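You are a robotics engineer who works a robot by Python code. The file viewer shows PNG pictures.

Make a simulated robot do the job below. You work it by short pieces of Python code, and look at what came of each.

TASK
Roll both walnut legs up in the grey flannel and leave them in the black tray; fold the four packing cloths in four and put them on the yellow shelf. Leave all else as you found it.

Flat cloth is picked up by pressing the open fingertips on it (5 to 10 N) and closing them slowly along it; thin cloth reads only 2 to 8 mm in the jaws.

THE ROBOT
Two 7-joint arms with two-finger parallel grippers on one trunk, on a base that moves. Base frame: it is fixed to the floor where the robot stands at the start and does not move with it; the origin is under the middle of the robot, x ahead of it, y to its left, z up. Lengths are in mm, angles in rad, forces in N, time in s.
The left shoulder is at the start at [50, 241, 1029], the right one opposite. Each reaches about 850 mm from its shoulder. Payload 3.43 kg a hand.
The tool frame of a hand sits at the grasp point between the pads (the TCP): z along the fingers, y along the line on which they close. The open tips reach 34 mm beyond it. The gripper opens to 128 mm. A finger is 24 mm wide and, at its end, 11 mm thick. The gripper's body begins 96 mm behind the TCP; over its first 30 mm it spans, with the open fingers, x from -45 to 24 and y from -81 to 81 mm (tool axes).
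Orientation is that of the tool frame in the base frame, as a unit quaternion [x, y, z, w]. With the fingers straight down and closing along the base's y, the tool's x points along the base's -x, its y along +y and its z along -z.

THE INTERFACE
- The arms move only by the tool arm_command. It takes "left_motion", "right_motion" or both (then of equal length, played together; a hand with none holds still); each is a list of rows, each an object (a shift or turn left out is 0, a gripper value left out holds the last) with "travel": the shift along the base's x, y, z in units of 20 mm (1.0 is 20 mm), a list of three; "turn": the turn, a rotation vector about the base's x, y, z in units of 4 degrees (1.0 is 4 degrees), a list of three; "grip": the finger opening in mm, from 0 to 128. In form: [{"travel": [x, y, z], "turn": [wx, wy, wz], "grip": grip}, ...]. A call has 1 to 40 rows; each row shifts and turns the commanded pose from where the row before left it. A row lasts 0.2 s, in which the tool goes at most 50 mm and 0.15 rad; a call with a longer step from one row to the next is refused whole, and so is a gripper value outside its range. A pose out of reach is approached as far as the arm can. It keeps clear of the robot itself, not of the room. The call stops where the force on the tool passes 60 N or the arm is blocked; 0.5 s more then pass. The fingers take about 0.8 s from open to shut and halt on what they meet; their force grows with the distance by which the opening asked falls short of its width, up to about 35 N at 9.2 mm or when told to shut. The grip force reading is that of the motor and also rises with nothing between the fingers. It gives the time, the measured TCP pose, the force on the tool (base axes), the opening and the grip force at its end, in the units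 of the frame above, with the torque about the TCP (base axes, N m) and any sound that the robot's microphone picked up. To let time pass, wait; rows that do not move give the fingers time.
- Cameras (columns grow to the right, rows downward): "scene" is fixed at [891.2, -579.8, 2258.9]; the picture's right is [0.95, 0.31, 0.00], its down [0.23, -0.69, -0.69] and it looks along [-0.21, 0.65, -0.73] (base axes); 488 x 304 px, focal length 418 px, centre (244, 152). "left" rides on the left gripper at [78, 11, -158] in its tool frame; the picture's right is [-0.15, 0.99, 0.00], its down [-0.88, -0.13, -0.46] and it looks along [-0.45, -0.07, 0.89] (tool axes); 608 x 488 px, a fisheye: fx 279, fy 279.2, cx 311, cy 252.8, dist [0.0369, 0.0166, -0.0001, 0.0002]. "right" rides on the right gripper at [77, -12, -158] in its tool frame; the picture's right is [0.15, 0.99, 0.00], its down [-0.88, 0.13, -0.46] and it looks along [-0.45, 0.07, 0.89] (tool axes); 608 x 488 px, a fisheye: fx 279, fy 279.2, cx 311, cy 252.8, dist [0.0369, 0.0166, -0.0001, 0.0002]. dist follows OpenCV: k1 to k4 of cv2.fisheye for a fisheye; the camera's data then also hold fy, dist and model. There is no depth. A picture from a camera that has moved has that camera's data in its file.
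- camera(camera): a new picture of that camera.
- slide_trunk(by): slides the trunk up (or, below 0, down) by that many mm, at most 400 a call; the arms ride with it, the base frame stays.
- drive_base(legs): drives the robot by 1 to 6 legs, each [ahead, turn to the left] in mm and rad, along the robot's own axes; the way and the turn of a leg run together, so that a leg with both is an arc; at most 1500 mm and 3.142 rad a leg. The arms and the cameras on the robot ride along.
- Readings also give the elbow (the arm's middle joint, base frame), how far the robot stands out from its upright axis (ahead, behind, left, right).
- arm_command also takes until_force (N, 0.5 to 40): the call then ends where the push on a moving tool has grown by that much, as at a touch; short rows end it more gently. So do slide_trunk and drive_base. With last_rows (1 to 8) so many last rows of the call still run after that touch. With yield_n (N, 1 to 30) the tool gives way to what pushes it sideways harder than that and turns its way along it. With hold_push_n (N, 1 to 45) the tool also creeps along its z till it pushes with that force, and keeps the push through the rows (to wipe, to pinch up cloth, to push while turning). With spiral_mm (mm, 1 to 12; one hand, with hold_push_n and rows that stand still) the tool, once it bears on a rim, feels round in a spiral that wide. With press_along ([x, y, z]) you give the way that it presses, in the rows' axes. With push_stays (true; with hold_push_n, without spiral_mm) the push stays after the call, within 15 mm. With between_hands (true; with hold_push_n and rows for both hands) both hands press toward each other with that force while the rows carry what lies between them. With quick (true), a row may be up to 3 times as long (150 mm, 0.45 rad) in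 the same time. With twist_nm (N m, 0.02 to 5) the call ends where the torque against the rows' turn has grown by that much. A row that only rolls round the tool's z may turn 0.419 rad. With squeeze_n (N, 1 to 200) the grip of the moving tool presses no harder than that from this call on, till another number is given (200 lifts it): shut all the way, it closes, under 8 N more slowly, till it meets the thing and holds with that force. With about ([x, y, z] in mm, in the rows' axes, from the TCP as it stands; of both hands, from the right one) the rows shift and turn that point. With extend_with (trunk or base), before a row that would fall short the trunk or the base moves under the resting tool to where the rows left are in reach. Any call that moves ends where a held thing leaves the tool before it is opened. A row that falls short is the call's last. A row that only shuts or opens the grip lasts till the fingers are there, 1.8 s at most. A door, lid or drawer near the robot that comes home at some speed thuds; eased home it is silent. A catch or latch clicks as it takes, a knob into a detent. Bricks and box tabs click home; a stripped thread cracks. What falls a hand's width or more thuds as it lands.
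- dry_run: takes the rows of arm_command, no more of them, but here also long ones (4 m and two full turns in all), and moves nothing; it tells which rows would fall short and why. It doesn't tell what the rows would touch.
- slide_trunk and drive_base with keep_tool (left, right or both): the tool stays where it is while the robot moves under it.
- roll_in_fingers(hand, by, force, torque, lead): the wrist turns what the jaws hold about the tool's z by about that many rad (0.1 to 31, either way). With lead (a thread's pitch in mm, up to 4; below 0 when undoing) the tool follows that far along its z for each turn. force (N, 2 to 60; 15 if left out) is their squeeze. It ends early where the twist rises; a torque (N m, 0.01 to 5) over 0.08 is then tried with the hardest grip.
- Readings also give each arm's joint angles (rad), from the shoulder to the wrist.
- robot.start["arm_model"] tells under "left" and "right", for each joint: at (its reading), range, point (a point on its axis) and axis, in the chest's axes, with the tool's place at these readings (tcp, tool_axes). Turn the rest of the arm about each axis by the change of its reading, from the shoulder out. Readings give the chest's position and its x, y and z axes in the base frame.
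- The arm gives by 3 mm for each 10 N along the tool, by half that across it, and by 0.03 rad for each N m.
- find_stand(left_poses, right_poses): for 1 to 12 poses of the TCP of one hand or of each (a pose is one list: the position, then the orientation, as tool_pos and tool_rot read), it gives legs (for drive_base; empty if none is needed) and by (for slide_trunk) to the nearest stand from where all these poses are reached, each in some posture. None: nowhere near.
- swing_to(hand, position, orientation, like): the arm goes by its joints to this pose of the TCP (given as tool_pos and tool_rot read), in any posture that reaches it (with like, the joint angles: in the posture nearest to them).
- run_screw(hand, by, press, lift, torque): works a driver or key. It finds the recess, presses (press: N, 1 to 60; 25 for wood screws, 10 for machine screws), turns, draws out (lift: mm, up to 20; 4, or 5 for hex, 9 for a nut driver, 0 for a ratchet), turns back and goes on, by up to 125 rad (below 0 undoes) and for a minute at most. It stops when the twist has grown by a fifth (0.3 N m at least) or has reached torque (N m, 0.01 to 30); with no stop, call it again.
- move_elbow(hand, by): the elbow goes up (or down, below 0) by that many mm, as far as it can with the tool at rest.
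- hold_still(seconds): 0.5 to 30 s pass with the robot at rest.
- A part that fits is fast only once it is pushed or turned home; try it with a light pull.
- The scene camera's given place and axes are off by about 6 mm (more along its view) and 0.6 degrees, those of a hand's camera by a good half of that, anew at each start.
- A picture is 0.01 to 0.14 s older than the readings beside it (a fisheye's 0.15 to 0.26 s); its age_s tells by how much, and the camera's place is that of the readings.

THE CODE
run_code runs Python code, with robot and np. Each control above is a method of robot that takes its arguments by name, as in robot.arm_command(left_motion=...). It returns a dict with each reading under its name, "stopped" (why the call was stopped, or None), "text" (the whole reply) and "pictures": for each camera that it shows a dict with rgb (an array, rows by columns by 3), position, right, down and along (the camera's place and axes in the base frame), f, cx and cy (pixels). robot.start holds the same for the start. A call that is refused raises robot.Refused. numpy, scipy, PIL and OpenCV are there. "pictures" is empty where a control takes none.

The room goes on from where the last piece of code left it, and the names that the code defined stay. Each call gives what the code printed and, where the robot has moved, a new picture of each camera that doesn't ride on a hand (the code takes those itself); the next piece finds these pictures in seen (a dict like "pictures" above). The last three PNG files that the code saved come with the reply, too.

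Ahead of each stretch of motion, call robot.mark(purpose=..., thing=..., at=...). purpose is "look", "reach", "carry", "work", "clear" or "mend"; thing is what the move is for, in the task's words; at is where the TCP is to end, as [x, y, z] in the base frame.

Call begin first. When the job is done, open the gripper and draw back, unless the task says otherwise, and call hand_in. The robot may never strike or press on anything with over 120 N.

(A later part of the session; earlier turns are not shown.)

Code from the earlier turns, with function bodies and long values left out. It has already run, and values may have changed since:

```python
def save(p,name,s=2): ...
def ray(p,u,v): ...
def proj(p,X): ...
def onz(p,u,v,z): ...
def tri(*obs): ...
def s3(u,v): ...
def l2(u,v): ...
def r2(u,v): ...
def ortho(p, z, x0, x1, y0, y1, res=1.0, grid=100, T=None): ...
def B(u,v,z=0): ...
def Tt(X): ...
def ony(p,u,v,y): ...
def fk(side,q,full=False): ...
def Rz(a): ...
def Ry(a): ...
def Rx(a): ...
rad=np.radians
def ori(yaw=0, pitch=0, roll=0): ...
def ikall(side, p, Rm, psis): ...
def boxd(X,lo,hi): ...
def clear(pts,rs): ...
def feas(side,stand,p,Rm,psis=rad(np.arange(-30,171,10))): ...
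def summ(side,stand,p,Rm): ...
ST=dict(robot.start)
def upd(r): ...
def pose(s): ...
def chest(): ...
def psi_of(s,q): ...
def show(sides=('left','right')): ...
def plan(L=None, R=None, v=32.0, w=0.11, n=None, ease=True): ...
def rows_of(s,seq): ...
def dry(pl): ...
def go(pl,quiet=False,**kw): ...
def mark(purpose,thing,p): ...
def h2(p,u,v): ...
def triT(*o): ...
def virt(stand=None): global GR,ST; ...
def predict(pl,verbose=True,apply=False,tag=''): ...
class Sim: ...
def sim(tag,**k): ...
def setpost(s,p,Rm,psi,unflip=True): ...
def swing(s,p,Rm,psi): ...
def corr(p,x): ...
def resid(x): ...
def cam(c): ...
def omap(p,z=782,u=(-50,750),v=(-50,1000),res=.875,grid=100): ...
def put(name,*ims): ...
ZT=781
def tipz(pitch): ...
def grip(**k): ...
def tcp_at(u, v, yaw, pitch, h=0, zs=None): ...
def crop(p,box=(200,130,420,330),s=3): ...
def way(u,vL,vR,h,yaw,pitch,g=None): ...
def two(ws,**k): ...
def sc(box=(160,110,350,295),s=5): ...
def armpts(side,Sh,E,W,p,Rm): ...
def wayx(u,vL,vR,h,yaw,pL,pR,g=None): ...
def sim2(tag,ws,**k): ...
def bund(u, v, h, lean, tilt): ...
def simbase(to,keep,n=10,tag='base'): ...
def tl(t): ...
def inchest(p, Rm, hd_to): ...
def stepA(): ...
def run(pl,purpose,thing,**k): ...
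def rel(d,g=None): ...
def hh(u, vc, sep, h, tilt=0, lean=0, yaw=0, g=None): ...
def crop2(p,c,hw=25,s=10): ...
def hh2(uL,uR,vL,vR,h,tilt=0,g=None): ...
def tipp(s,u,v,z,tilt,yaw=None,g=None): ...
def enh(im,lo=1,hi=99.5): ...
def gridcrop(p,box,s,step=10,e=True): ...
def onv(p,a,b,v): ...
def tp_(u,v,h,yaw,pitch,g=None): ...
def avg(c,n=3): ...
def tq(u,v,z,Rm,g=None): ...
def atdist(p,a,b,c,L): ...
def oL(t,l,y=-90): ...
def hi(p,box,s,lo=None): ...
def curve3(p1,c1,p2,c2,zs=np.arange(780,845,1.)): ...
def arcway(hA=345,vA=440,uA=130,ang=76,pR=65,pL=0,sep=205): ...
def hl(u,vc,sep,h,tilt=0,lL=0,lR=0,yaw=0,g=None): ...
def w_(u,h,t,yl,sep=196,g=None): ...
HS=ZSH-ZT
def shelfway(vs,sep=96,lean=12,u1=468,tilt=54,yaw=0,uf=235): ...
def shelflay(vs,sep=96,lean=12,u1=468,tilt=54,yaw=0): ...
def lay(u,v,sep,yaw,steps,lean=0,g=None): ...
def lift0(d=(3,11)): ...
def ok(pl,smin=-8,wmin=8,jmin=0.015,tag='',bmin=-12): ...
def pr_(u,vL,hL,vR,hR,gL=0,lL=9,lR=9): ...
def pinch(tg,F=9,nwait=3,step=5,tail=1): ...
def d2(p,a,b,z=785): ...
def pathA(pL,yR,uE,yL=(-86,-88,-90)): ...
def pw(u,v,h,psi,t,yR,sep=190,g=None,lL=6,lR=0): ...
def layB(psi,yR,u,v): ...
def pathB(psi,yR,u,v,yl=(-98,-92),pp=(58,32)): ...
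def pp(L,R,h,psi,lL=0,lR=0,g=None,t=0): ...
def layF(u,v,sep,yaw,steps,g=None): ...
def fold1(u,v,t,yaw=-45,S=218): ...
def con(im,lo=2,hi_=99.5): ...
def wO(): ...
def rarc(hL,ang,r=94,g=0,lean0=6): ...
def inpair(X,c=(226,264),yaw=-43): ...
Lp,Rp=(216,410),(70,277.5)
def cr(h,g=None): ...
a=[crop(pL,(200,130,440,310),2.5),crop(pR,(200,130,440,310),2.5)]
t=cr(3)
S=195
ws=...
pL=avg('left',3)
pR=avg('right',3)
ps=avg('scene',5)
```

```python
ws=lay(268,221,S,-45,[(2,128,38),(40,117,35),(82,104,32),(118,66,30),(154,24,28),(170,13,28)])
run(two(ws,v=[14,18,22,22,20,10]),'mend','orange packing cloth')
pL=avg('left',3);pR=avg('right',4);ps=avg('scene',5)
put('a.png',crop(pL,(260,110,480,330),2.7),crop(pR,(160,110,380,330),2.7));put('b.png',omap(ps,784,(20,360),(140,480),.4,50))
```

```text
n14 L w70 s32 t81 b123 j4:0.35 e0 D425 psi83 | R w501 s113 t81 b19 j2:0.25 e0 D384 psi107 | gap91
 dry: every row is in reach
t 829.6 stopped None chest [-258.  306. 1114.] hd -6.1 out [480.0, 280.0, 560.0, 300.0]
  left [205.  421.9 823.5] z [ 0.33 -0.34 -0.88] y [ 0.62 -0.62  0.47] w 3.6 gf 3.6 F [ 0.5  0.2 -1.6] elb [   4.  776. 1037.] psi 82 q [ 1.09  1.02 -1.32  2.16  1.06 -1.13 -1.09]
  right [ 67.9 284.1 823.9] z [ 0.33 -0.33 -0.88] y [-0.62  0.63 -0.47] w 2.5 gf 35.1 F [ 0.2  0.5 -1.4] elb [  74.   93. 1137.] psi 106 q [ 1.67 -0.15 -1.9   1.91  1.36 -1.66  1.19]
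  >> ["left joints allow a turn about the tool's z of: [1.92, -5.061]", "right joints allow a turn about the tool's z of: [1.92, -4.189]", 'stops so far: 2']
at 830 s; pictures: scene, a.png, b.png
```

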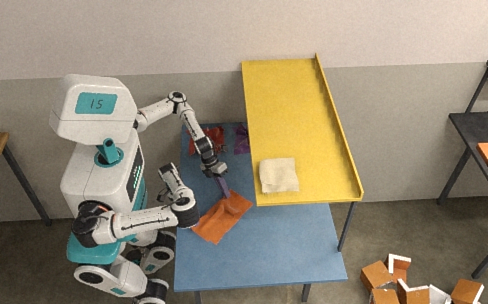

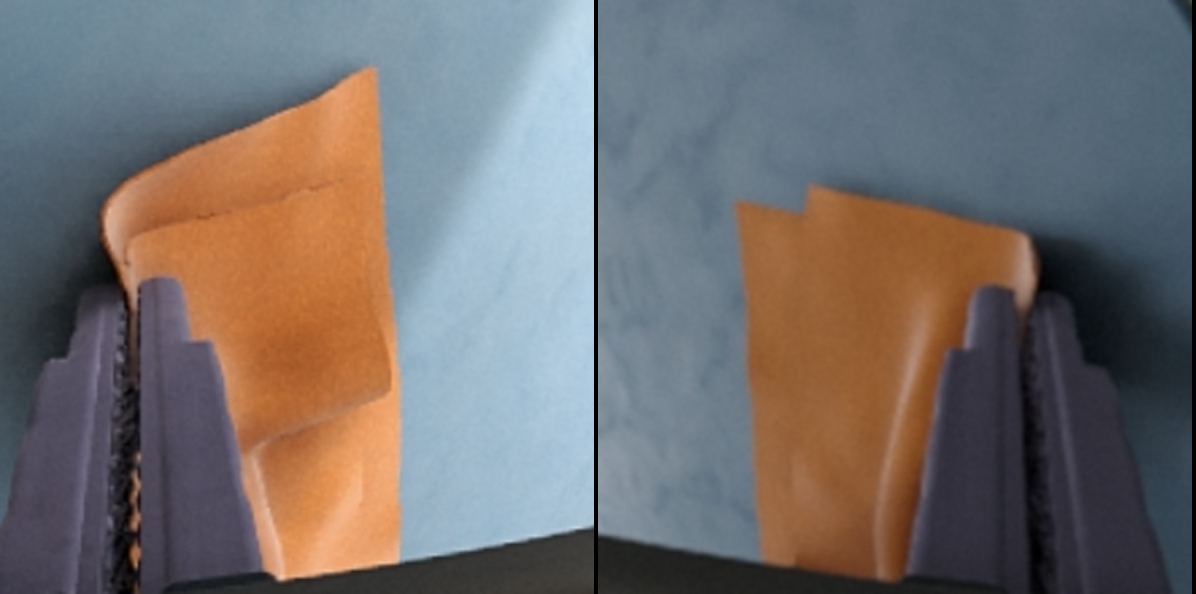

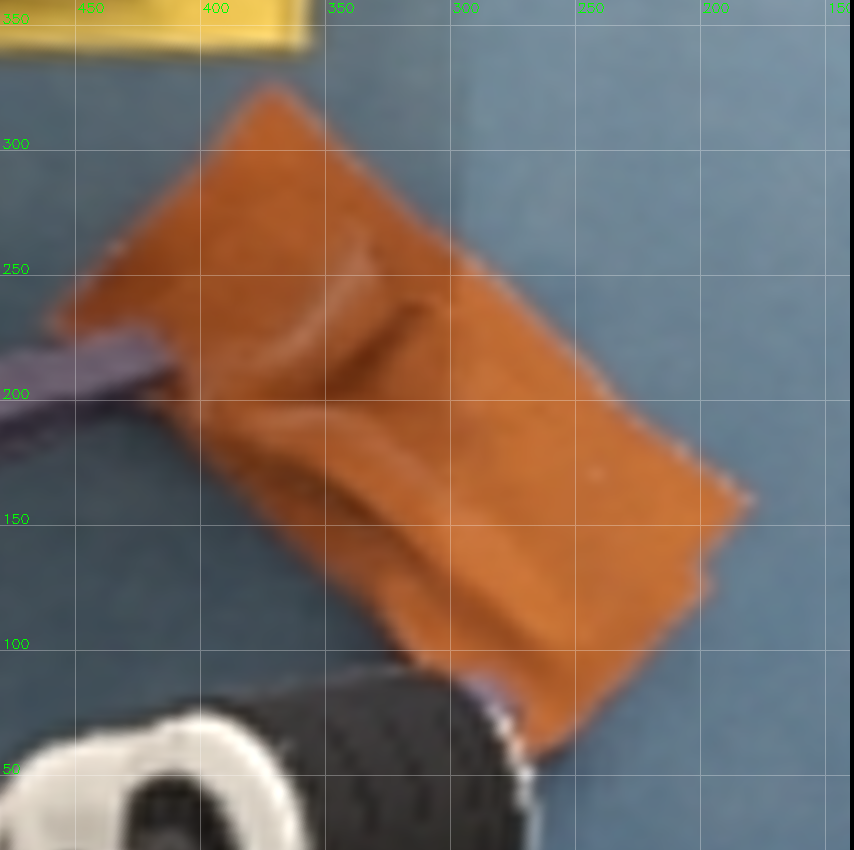

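```python
ws=lay(268,221,S,-45,[(170,15,28),(176,46,20)],g=22)+[hl(172,326,166,80,6,5,4,-15,44),hl(188,314,130,62,0,9,2,46,46)]
run(two(ws,v=[8,14,24,24]),'reach','orange packing cloth')
ps=cam('scene');pL=avg('left',4);pR=avg('right',6)
put('a.png',crop(pL,(160,130,470,320),2),crop(pR,(150,150,460,340),2));put('b.png',con(omap(pR,783,(110,340),(160,410),.25,25)));put('c.png',omap(pL,786,(20,260),(230,480),.25,25))
```

```text
n20 L w70 s82 t83 b116 j6:0.31 e0 D369 psi74 | R w501 s16 t83 b20 j2:0.25 e0 D516 psi94 | gap65
 dry: every row is in reach
t 834.1 stopped None chest [-258.  306. 1114.] hd -6.1 out [590.0, 280.0, 480.0, 320.0]
  left [137.6 362.1 876.8] z [ 0.12 -0.11 -0.99] y [0.69 0.72 0.  ] w 44.6 gf 0.1 F [ 0.3  0.3 -0.8] elb [  86.  681. 1046.] psi 75 q [ 1.29  0.63 -1.28  2.13  1.32 -1.68  0.77]
  right [235.1 268.1 877.2] z [-0.03  0.03 -1.  ] y [-0.69 -0.72 -0.  ] w 44.6 gf 0.0 F [-0.5 -0.2 -0.6] elb [  73.   12. 1122.] psi 93 q [ 1.6   0.11 -1.62  1.26  1.65 -1.53 -1.34]
  >> ["left joints allow a turn about the tool's z of: [3.665, -2.269]", "right joints allow a turn about the tool's z of: [4.363, -1.571]", 'stops so far: 2']
at 834 s; pictures: scene, a.png, b.png, c.png
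```

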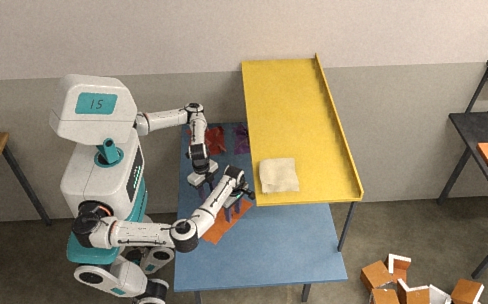

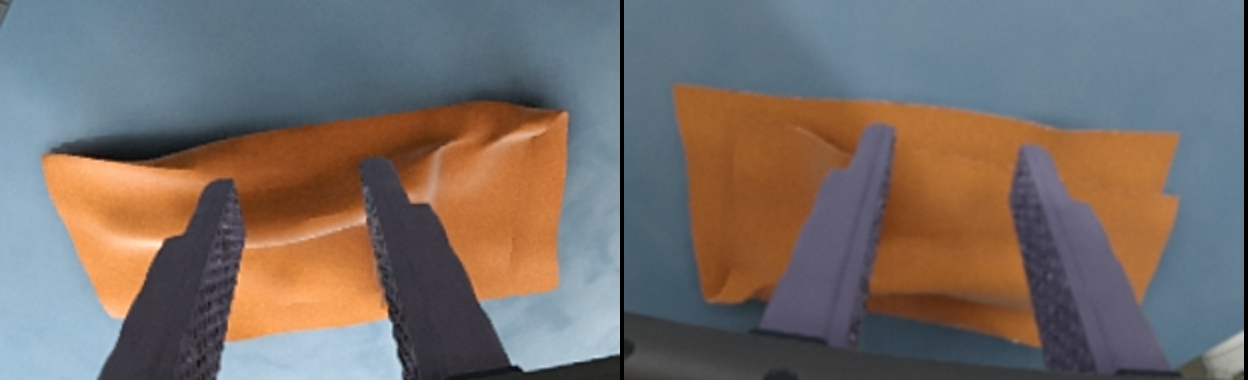

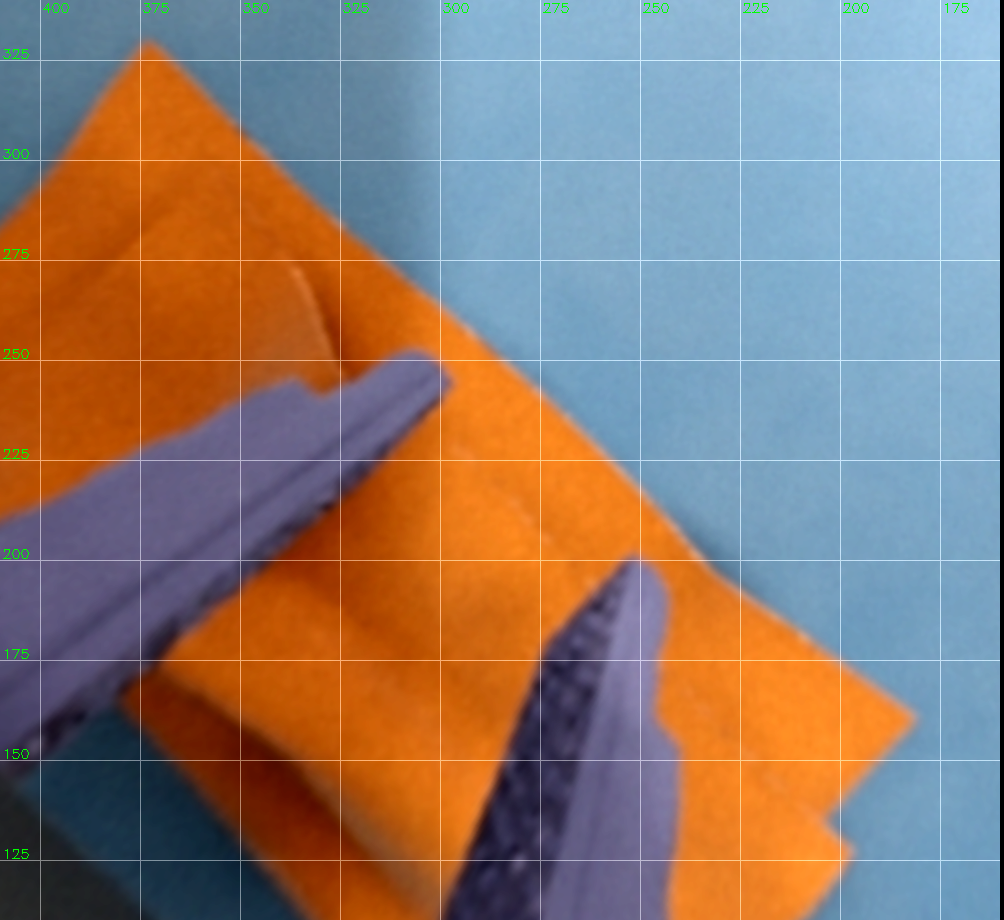

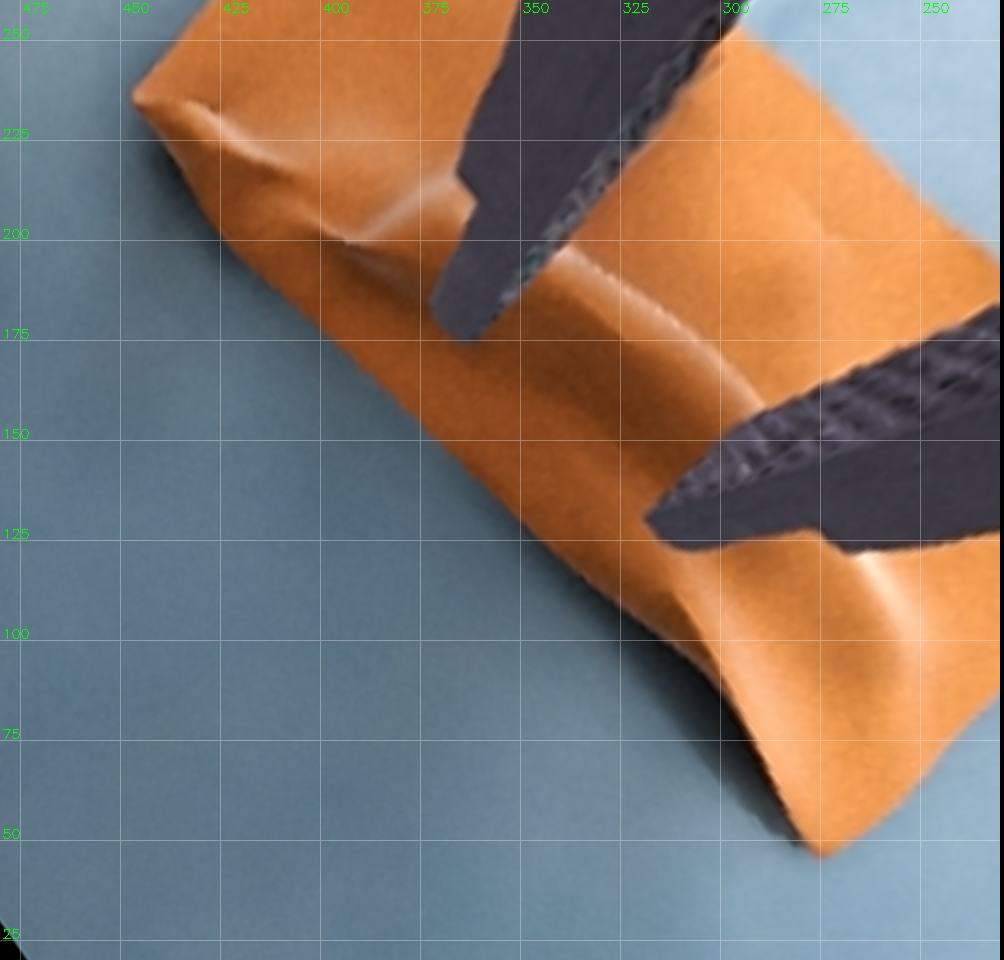

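```python
Lp,Rp=(149,353.5),(236,284)
def f2(h,g=None,lL=6):return (pp(Lp,Rp,h,46,lL,2,g)[0],pp(Lp,Rp,h,49,lL,2,g)[1])
run(two([f2(30,46,7),f2(12,46)],v=[16,9]),'reach','orange packing cloth',quiet=True)
t=f2(2)
pinch({'left':t[0][0],'right':t[1][0]},F=10)
pL=avg('left',2);pR=avg('right',3)
put('a.png',crop(pL,(170,120,470,340),2),crop(pR,(170,120,470,340),2))
```

```text
n6 L w166 s137 t123 b118 j6:0.33 e0 D358 psi76 | R w551 s19 t123 b60 j2:0.46 e0 D527 psi93 | gap38
 dry: every row is in reach
t 845.2 stopped None chest [-260.  306. 1113.] hd -6.1 out [590.0, 280.0, 460.0, 300.0]
  left [146.7 355.  816.3] z [ 0.08 -0.08 -0.99] y [ 0.7   0.72 -0.  ] w 2.9 gf 7.3 F [ 1.3  0.3 10.2] elb [  82.  670. 1018.] psi 75 q [ 1.19  0.59 -1.36  2.02  1.22 -1.61  0.7 ]
  right [236.4 283.7 815.6] z [-0.02  0.02 -1.  ] y [-0.65 -0.76 -0.  ] w 4.0 gf 4.4 F [ 0.5 -0.2 10.5] elb [  75.   32. 1090.] psi 93 q [ 1.5   0.05 -1.68  1.19  1.57 -1.44 -1.39]
  >> ["left joints allow a turn about the tool's z of: [3.665, -2.443]", "right joints allow a turn about the tool's z of: [4.363, -1.571]", 'stops so far: 2']
at 845 s; pictures: scene, a.png
```

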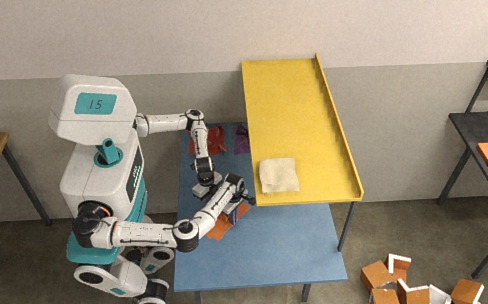

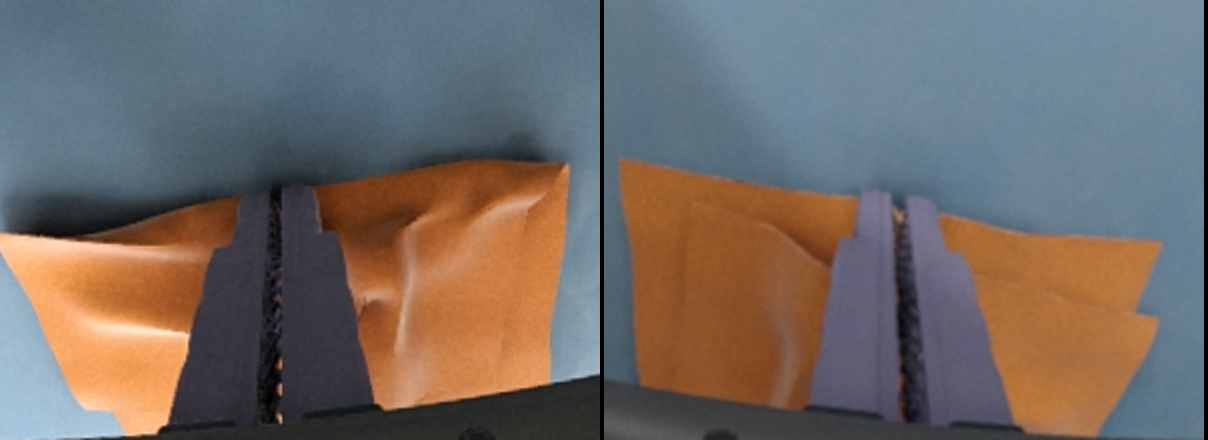

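```python
S2=109
ws=lift0()+[hl(191,319,S2,45,0,6,2,50.5,0),hl(176,319,S2,100,1,7,3,47,0)]
pl=two(ws,v=[3,6,12,14])
with Sim():
    predict(pl,apply=True);virt((-258,306,-6.1,1232));predict(plan([(*pose('left'),0)],[(*pose('right'),0)]),tag='top')
run(pl,'work','orange packing cloth')
pL=cam('left');pR=cam('right');ps=avg('scene',3)
put('a.png',crop(pL,(170,120,470,340),2),crop(pR,(170,120,470,340),2));put('b.png',crop(ps,(190,180,260,250),12))
```

```text
n11 L w176 s131 t114 b112 j6:0.22 e0 D359 psi74 | R w550 s20 t113 b59 j6:0.43 e0 D527 psi92 | gap35
 top      n2 L w182 s102 t328 b112 j6:0.22 e0 D338 psi74 | R w558 s9 t329 b68 j6:0.43 e0 D505 psi92 | gap41
          n11 L w176 s131 t114 b112 j6:0.22 e0 D359 psi74 | R w550 s20 t113 b59 j6:0.43 e0 D527 psi92 | gap35
 dry: every row is in reach
t 847.9 stopped None chest [-258.  306. 1113.] hd -6.1 out [570.0, 280.0, 460.0, 320.0]
  left [132.9 359.8 909.5] z [ 0.09 -0.07 -0.99] y [0.68 0.74 0.01] w 2.9 gf 6.6 F [ 1.7 -0.4  0.4] elb [  98.  668. 1075.] psi 78 q [ 1.41  0.59 -1.28  2.1   1.45 -1.74  0.83]
  right [217.6 279.9 910.3] z [-0.03  0.04 -1.  ] y [-0.68 -0.73 -0.01] w 2.5 gf 34.8 F [-0.8  0.7 -2.4] elb [  71.   11. 1136.] psi 92 q [ 1.65  0.12 -1.57  1.33  1.69 -1.57 -1.29]
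  >> ["left joints allow a turn about the tool's z of: [3.84, -2.094]", "right joints allow a turn about the tool's z of: [4.363, -1.571]", 'stops so far: 2']
at 848 s; pictures: scene, a.png, b.png
```

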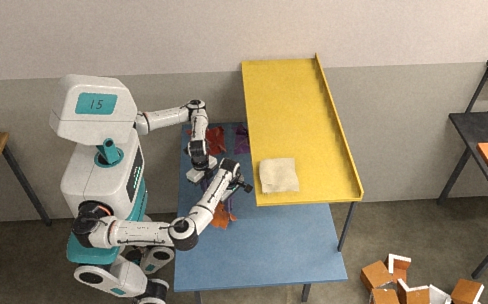

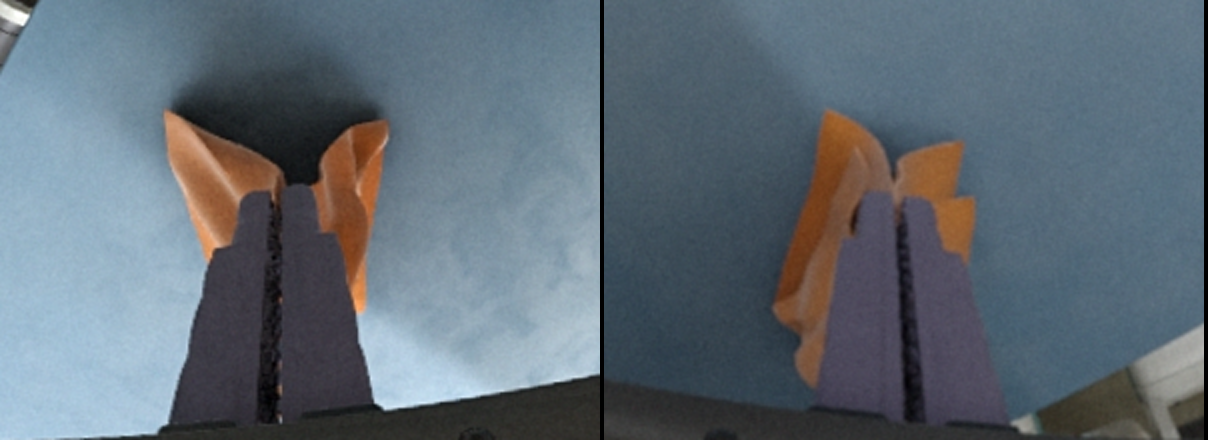

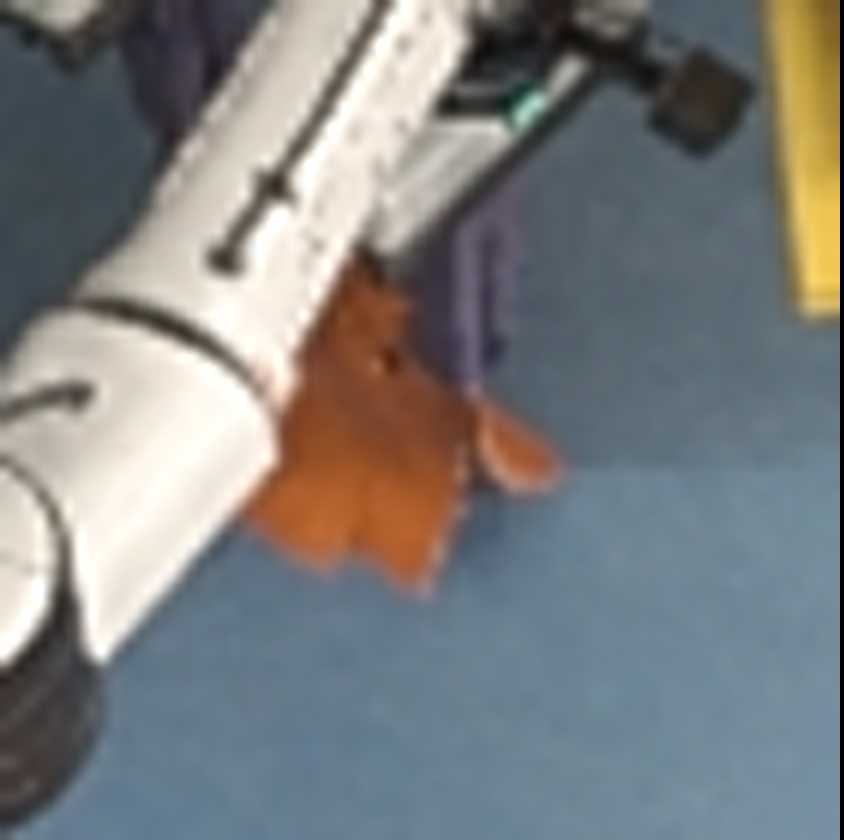

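```python
vs=372
mark('carry','orange packing cloth',hl(492,vs,S2,HS+128,58,8,8,0)[0][0])
upd(robot.slide_trunk(by=119));show()
ws=[hl(172,335,S2,275,16,8,7,18,0),hl(186,360,S2,335,26,8,8,3,0)]+shelfway(vs,S2,8,u1=500)[:-1]+[hl(500,vs,S2,HS+130,58,8,8,0)]
run(two(ws,v=22),'carry','orange packing cloth')
ps=avg('scene',4);pL=cam('left');pR=cam('right')
put('a.png',crop(pL,(120,100,520,400),1.5),crop(pR,(120,100,520,400),1.5));put('b.png',crop(ps,(230,80,370,190),7))
```

```text
t 849.7 stopped the force on the tool passed its limit at 65 N (the readings are from after the stop); the commanded pose is now the measured one chest [-257.  305. 1202.] hd -6.1 out [570.0, 280.0, 460.0, 320.0]
  left [ 134.4  358.8 1005.2] z [ 0.09 -0.06 -0.99] y [0.68 0.74 0.01] w 2.9 gf 6.3 F [ 0.1  0.2 -1.5] elb [  99.  666. 1170.] psi 78 q [ 1.43  0.59 -1.29  2.09  1.48 -1.74  0.83]
  right [201.4 283.4 981.4] z [-0.12  0.08 -0.99] y [-0.68 -0.73  0.02] w 2.5 gf 34.5 F [-2.7  1.1 -7.1] elb [  72.    8. 1214.] psi 92 q [ 1.61  0.13 -1.58  1.32  1.75 -1.56 -1.3 ]
  >> ['right hand out of reach, approached as far as the arm can: row 1', 'stops so far: 3, the hardest at 65 N', 'stopped: the force on the tool passed its limit at 65 N (the readings are from after the stop); the commanded pose is now the measured one', 'the right hand was carried 17.0 mm aside']
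          n30 L w113 s102 t306 b107 j6:0.08 e0 D516 psi71 | R w563 s3 t287 b16 j2:0.19 e0 D598 psi97 | gap39
 dry: every row is in reach
t 856.4 stopped None chest [-258.  306. 1205.] hd -6.1 out [760.0, 280.0, 460.0, 300.0]
  left [ 470.   431.6 1310.3] z [ 0.84 -0.14 -0.52] y [ 0.53 -0.    0.85] w 2.9 gf 6.3 F [-2.   0.8 -1.7] elb [  93.  658. 1288.] psi 77 q [ 1.85  0.55 -1.26  1.27  1.05 -1.26 -0.82]
  right [ 470.4  313.9 1309.9] z [ 0.84  0.14 -0.53] y [-0.53 -0.   -0.85] w 2.5 gf 35.3 F [-0.8  2.  -1.1] elb [  47.  113. 1326.] psi 94 q [ 1.98 -0.2  -1.44  0.55  1.23 -1.05 -0.9 ]
  >> ["left joints allow a turn about the tool's z of: [2.269, -4.712]", "right joints allow a turn about the tool's z of: [4.014, -2.094]", 'stops so far: 3, the hardest at 65 N']
at 856 s; hardest force stop 65 N; pictures: scene, a.png, b.png
```

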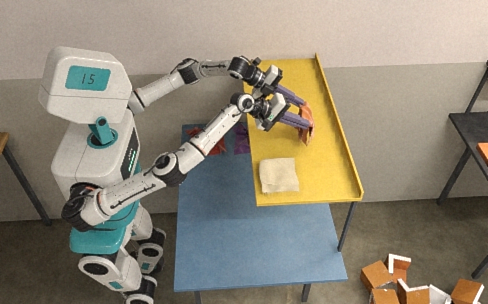

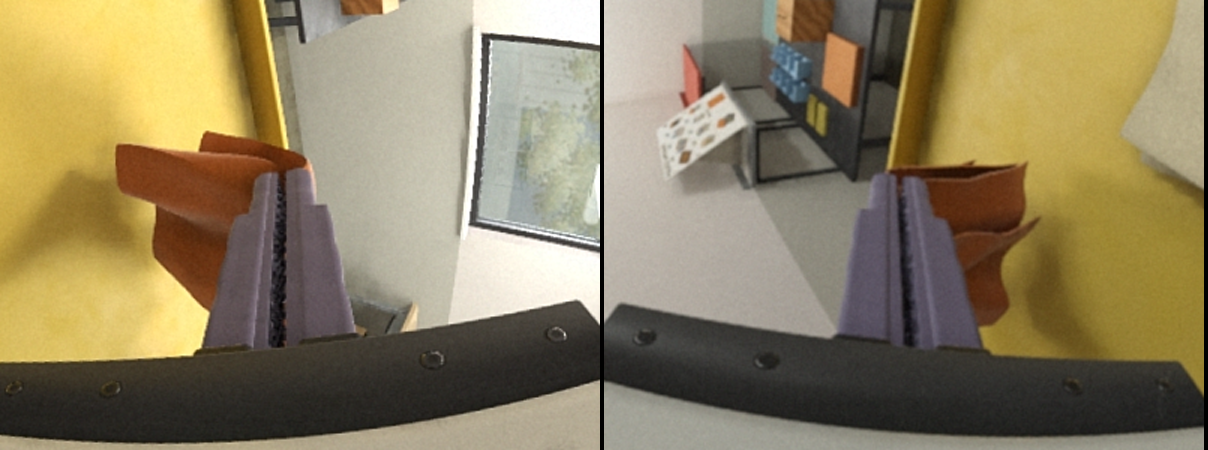

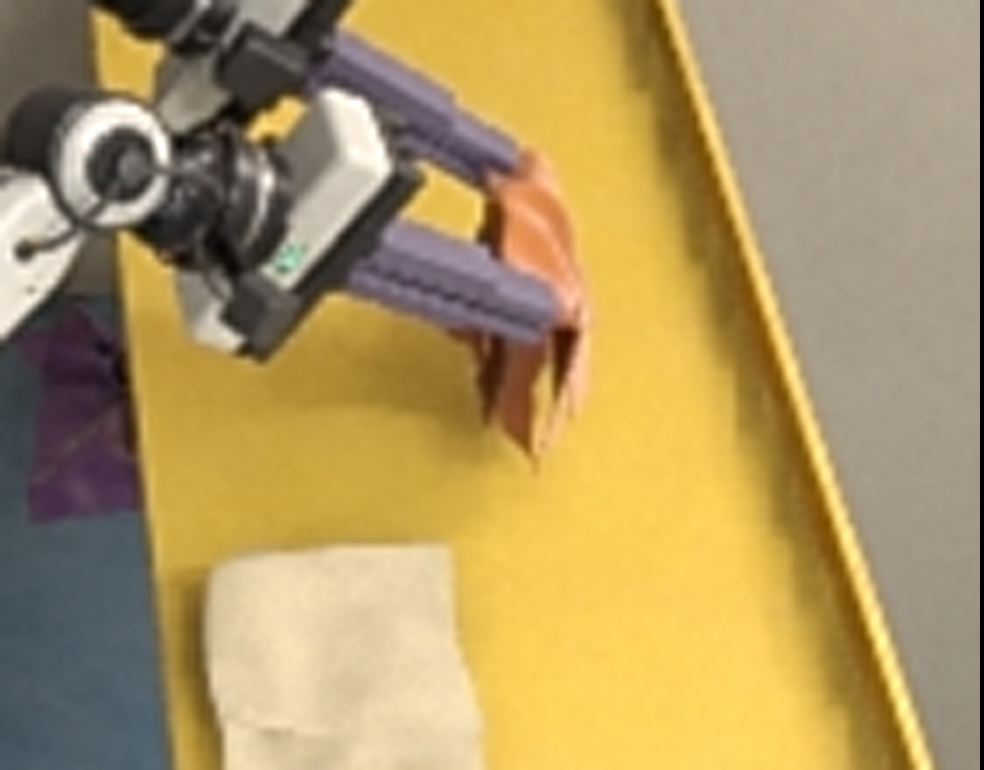

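```python
def armpts(side,Sh,E,W,p,Rm):
    pts=[];rs=[]
    for t in np.linspace(0,1,5):pts.append(Sh+(E-Sh)*t);rs.append(70 if t==1 else 58 if t==0 else 48)
    for t in np.linspace(0.2,1,5):pts.append(E+(W-E)*t);rs.append(52 if t==1 else 42)
    sg=1 if side=='left' else -1
    for l,r in [((0,0,-180),45),((-10,55,-112),35),((-10,-55,-112),35),((-10,0,-125),38),((83,11*sg,-165),32)]:pts.append(p+Rm@np.array(l,float));rs.append(r)
    return np.array(pts),np.array(rs)
ok.__defaults__=(4,)+ok.__defaults__[1:]
def trunk(by):
    C,Rc=chest();hd=np.degrees(np.arctan2(Rc[1,0],Rc[0,0]));worst=1e9
    for f in np.linspace(0,1,13):
        for s in('left','right'):
            p,Rm,pts,ax=fk(s,np.array(ST[s+'_joint angles']),True);Cz=C+[0,0,by*f]
            a,rs=armpts(s,Cz+Rc@pts[1],Cz+Rc@pts[3],Cz+Rc@pts[5],pose(s)[0]+[0,0,by*f],pose(s)[1]);worst=min(worst,clear(a,rs)['shelf'])
    print(' trunk way: shelf clearance',round(worst))
    if worst<12:raise SystemExit('too near the shelf')
    r=upd(robot.slide_trunk(by=by));show()
    if r['stopped']:raise SystemExit('stopped')
ws=[hl(500-d,vs,S2,HS+h,t,8,8,0) for d,h,t in((8,118,58),(42,108,58),(74,92,58),(108,56,58),(140,27,56),(150,20,56))]
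run(two(ws,v=[12,16,16,16,14,8]),'carry','orange packing cloth')
ps=avg('scene',5);pL=avg('left',2);pR=avg('right',2)
put('a.png',crop(pL,(220,130,420,330),3),crop(pR,(200,130,400,330),3));put('b.png',omap(ps,1168,(280,560),(80,500),.4,25))
```

```text
n15 L w104 s74 t390 b118 j4:0.44 e0 D511 psi83 | R w571 s74 t402 b21 j2:0.22 e0 D594 psi103 | gap57
 dry: every row is in reach
t 860.0 stopped None chest [-258.  306. 1205.] hd -6.1 out [610.0, 280.0, 530.0, 330.0]
  left [ 322.6  431.4 1201.1] z [ 0.82 -0.14 -0.55] y [0.56 0.   0.83] w 2.9 gf 6.3 F [0.7 1.  0. ] elb [  50.  741. 1246.] psi 84 q [ 1.74  0.87 -1.32  2.07  0.96 -1.43 -0.34]
  right [ 322.5  312.5 1200.9] z [ 0.82  0.14 -0.56] y [-0.56 -0.   -0.83] w 2.5 gf 35.0 F [ 0.3  0.4 -1.5] elb [  45.   -9. 1323.] psi 105 q [ 1.96  0.19 -1.61  1.65  1.02 -1.25 -0.13]
  >> ["left joints allow a turn about the tool's z of: [2.793, -4.189]", "right joints allow a turn about the tool's z of: [4.014, -2.967]", 'stops so far: 3, the hardest at 65 N']
at 860 s; pictures: scene, a.png, b.png
```

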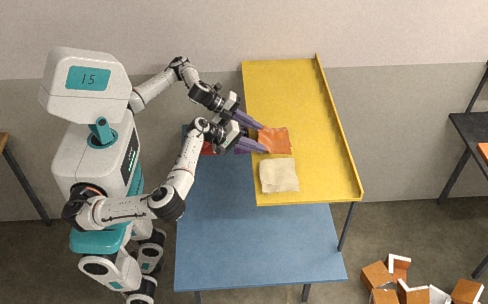

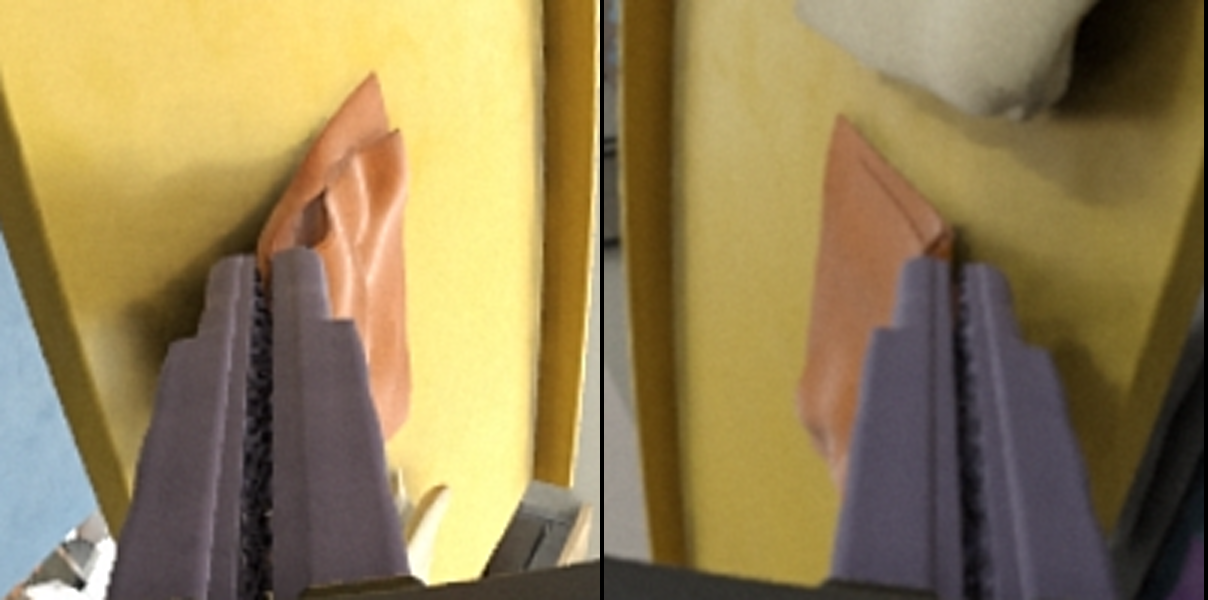

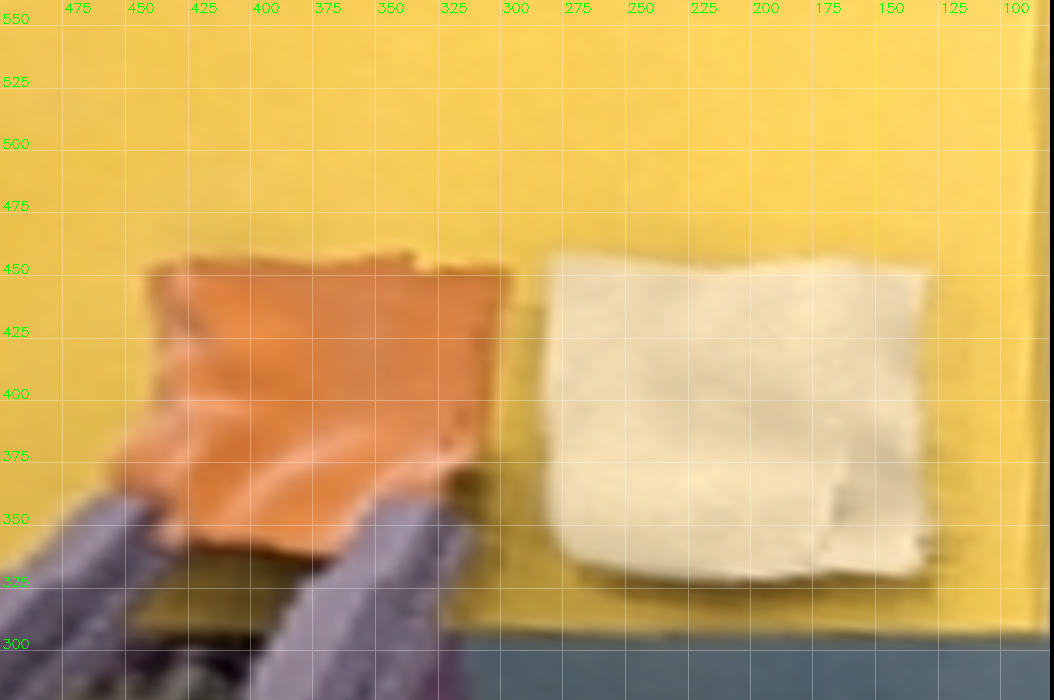

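```python
ws=[hl(352,vs,S2,HS+21,56,8,8,0,16),hl(352,vs,S2,HS+21,56,8,8,0,16),hl(324,vs,S2+4,HS+36,56,8,8,0,16),hl(268,vs+4,S2+20,HS+64,52,8,8,0,16)]
pl=two(ws,v=[8,1,10,16])
for s in pl: pl[s]=[pl[s][0]]*2+pl[s]
run(pl,'clear','orange packing cloth')
ps=avg('scene',6);pL=avg('left',3);pR=avg('right',3)
put('a.png',crop(pL,(250,130,400,300),4),crop(pR,(230,130,380,300),4));put('b.png',omap(ps,1168,(280,560),(80,500),.4,25));put('c.png',pL['rgb'],pR['rgb'])
```

```text
n12 L w91 s84 t395 b138 j4:0.30 e0 D347 psi82 | R w572 s84 t403 b71 j6:0.58 e0 D444 psi106 | gap57
 dry: every row is in reach
t 862.8 stopped None chest [-258.  306. 1204.] hd -6.1 out [540.0, 280.0, 540.0, 350.0]
  left [ 240.9  445.6 1246.2] z [ 0.78 -0.14 -0.6 ] y [ 0.61 -0.    0.79] w 15.8 gf 0.1 F [0.4 1.2 0.5] elb [  32.  754. 1272.] psi 82 q [ 1.88  0.92 -1.18  2.22  1.23 -1.64 -0.3 ]
  right [ 241.1  306.5 1247.2] z [ 0.78  0.14 -0.61] y [-0.61 -0.   -0.79] w 16.6 gf 0.1 F [ 1.1  0.8 -0.5] elb [  22.  -23. 1359.] psi 107 q [ 2.1   0.25 -1.48  1.82  1.22 -1.43 -0.09]
  >> ["left joints allow a turn about the tool's z of: [2.618, -3.491]", "right joints allow a turn about the tool's z of: [3.491, -2.967]", 'stops so far: 3, the hardest at 65 N']
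at 863 s; pictures: scene, a.png, b.png, c.png
```

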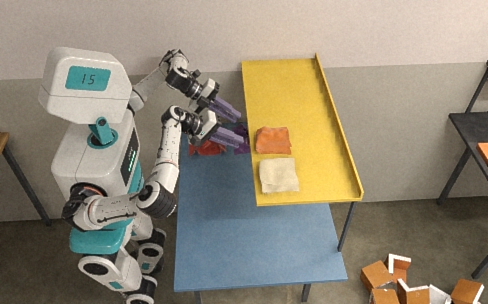

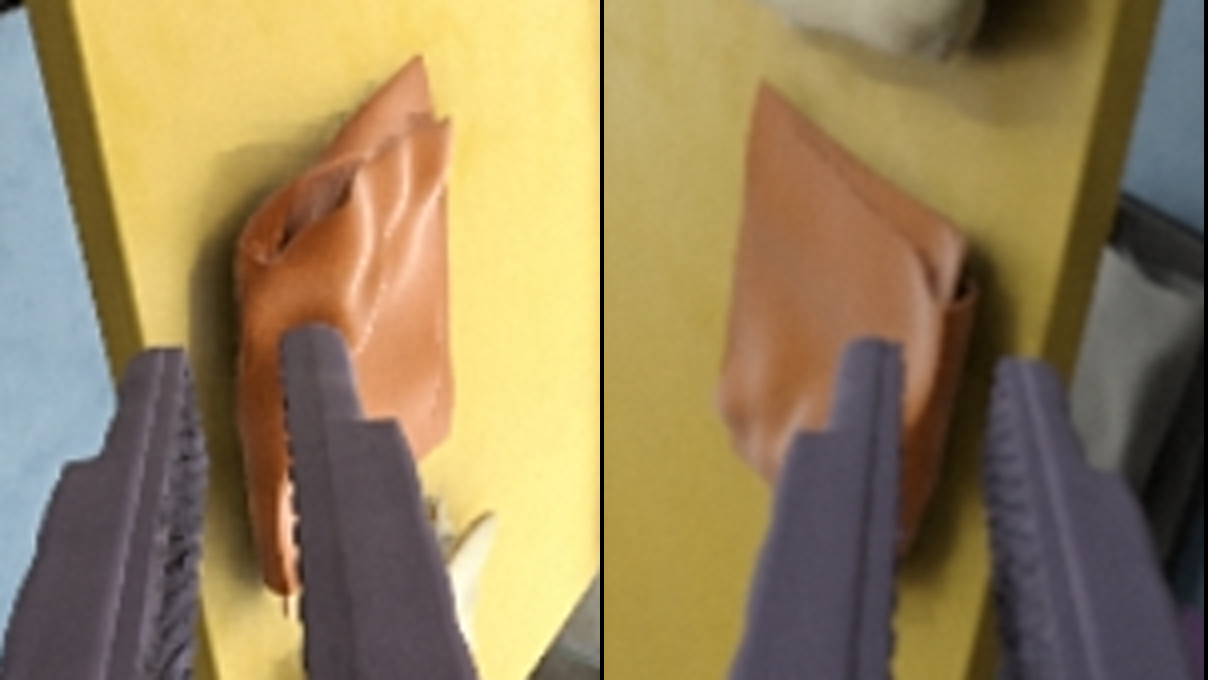

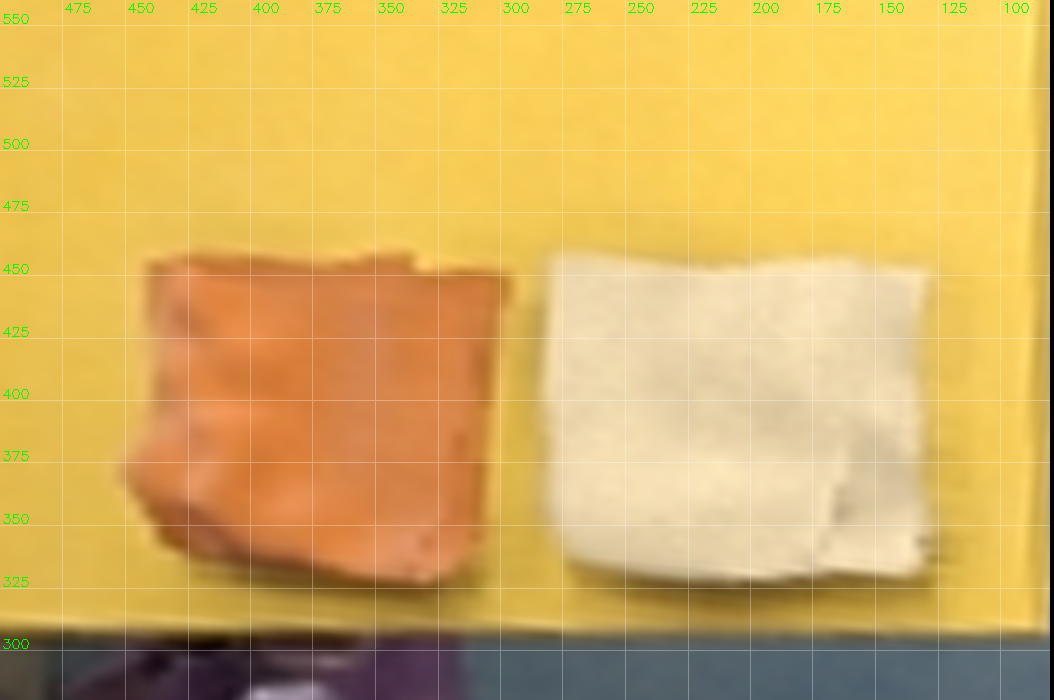

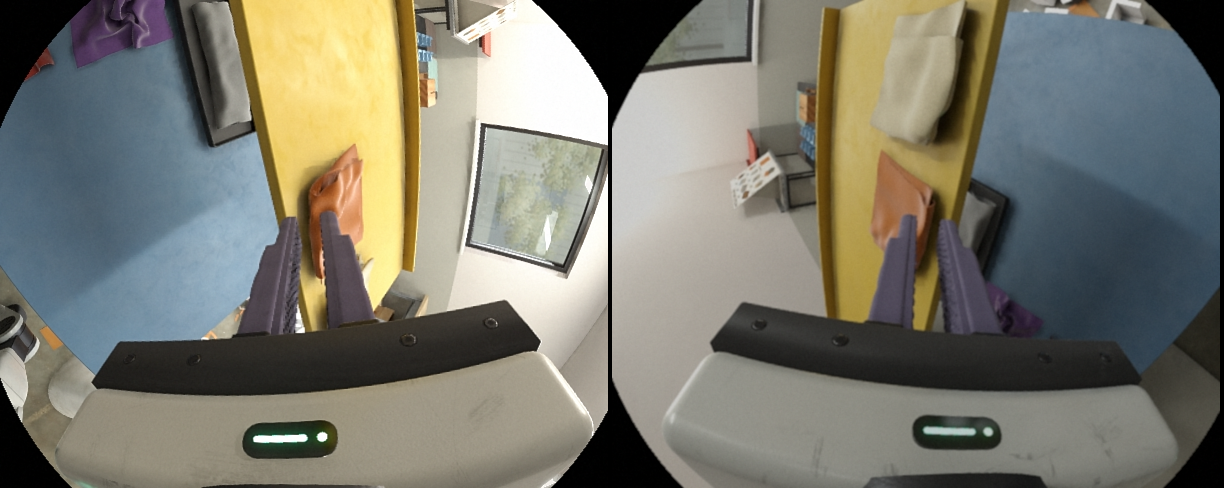

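```python
L=[tp_(215,490,370,-90,2,24),tp_(165,590,230,-90,-14,40),tp_(130,660,120,-90,-20,44)]
L[0]=(L[0][0],Rz(0)@Ry(-rad(30))@ori(-90,2),24);L[1]=(L[1][0],Ry(-rad(10))@ori(-90,-14),40)
R=[hl(215,330,130,380,32,8,8,0,24)[1],hl(170,220,130,260,12,8,8,0,36)[1],tp_(140,70,170,90,8,40)]
pl=plan(L,R,v=[24,28,22])
run(pl,'reach','red packing cloth')
ps=avg('scene',4);pL=avg('left',4)
put('a.png',pL['rgb']);put('b.png',omap(pL,784,(-10,300),(620,930),.5,50),omap(ps,784,(-10,300),(620,930),.5,50))
```

```text
n18 L w30 s70 t219 b141 j6:0.12 e0 D336 psi92 | R w583 s77 t281 b78 j6:0.51 e0 D403 psi91 | gap86
 dry: every row is in reach
t 866.7 stopped None chest [-258.  306. 1204.] hd -6.1 out [490.0, 280.0, 590.0, 540.0]
  left [129.2 648.9 933.6] z [-0.    0.34 -0.94] y [ 1.  0. -0.] w 43.9 gf 0.1 F [ 2.2 -2.4 -2.3] elb [ -38.  815. 1190.] psi 93 q [ 1.46  1.25 -1.62  2.18  1.28 -1.77 -0.54]
  right [140.2  65.8 984.8] z [-0.    0.14 -0.99] y [-1. -0.  0.] w 39.6 gf 0.0 F [ 0.1 -1.1 -1.1] elb [ -56. -193. 1216.] psi 91 q [ 1.63  0.92 -1.6   1.95  1.7  -1.47 -0.65]
  >> ["left joints allow a turn about the tool's z of: [2.443, -3.491]", "right joints allow a turn about the tool's z of: [3.665, -2.269]", 'stops so far: 3, the hardest at 65 N']
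at 867 s; pictures: scene, a.png, b.png
```

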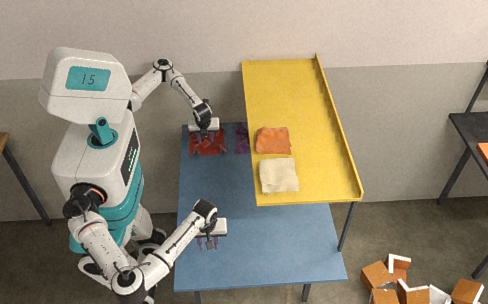

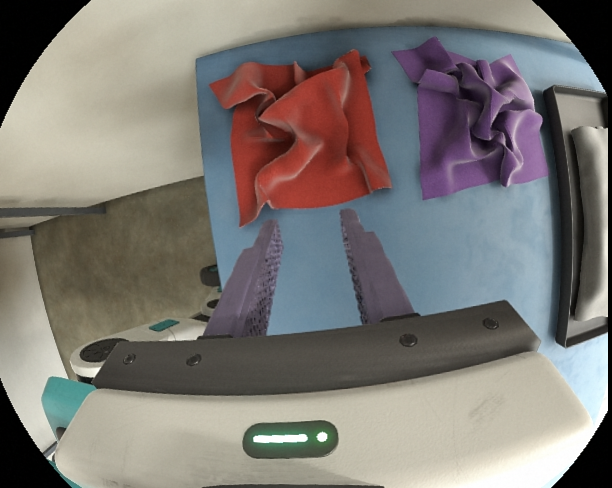

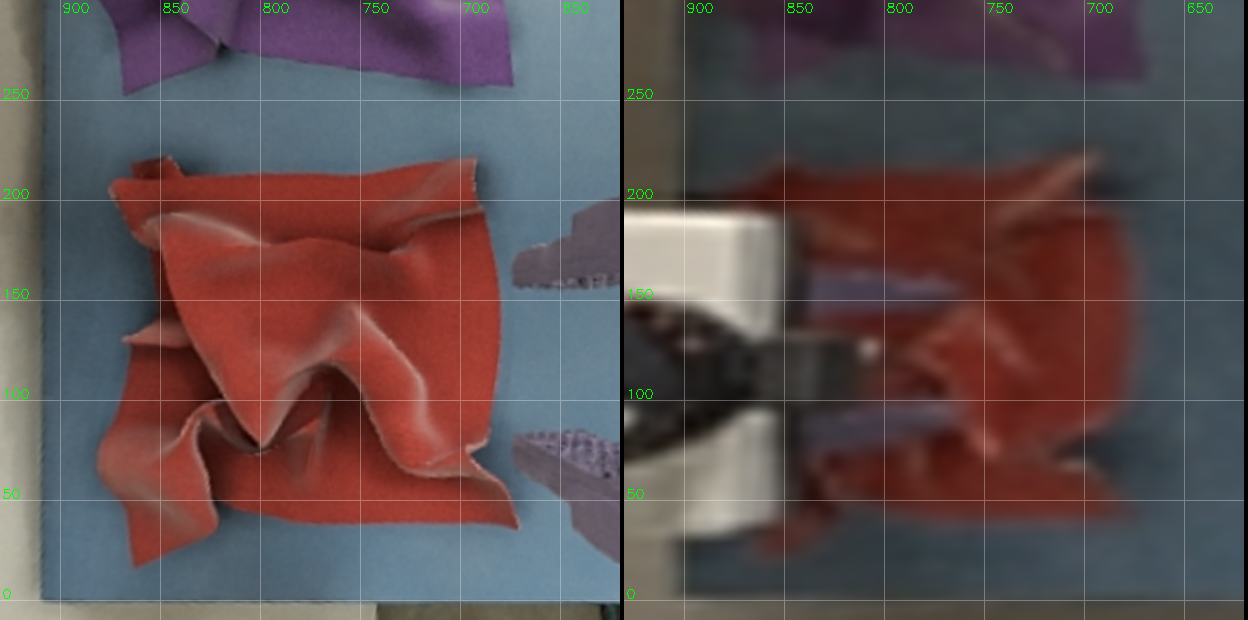

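```python
run(plan([tp_(136,690,50,-90,-21,44),tp_(137,703,14,-90,-22,44)],v=[20,10]),'reach','red packing cloth',quiet=True)
pinch({'left':tp_(137,703,5,-90,-22)[0]},F=10)
pL=cam('left');put('a.png',crop(pL,(150,60,470,320),3))
```

```text
n10 L w28 s121 t111 b176 j6:0.26 e0 D362 psi101 | gap366
 dry: every row is in reach
t 879.0 stopped None chest [-259.  305. 1204.] hd -6.1 out [490.0, 280.0, 590.0, 540.0]
  left [137.4 690.  817.4] z [ 0.01  0.38 -0.93] y [ 1.   -0.    0.01] w 4.3 gf 7.5 F [ 2.  -2.   9.6] elb [ -40.  811. 1157.] psi 101 q [ 1.21  1.23 -1.73  1.99  1.01 -1.49 -0.57]
  >> ["left joints allow a turn about the tool's z of: [2.443, -3.665]", 'stops so far: 3, the hardest at 65 N']
at 879 s; pictures: scene, a.png
```

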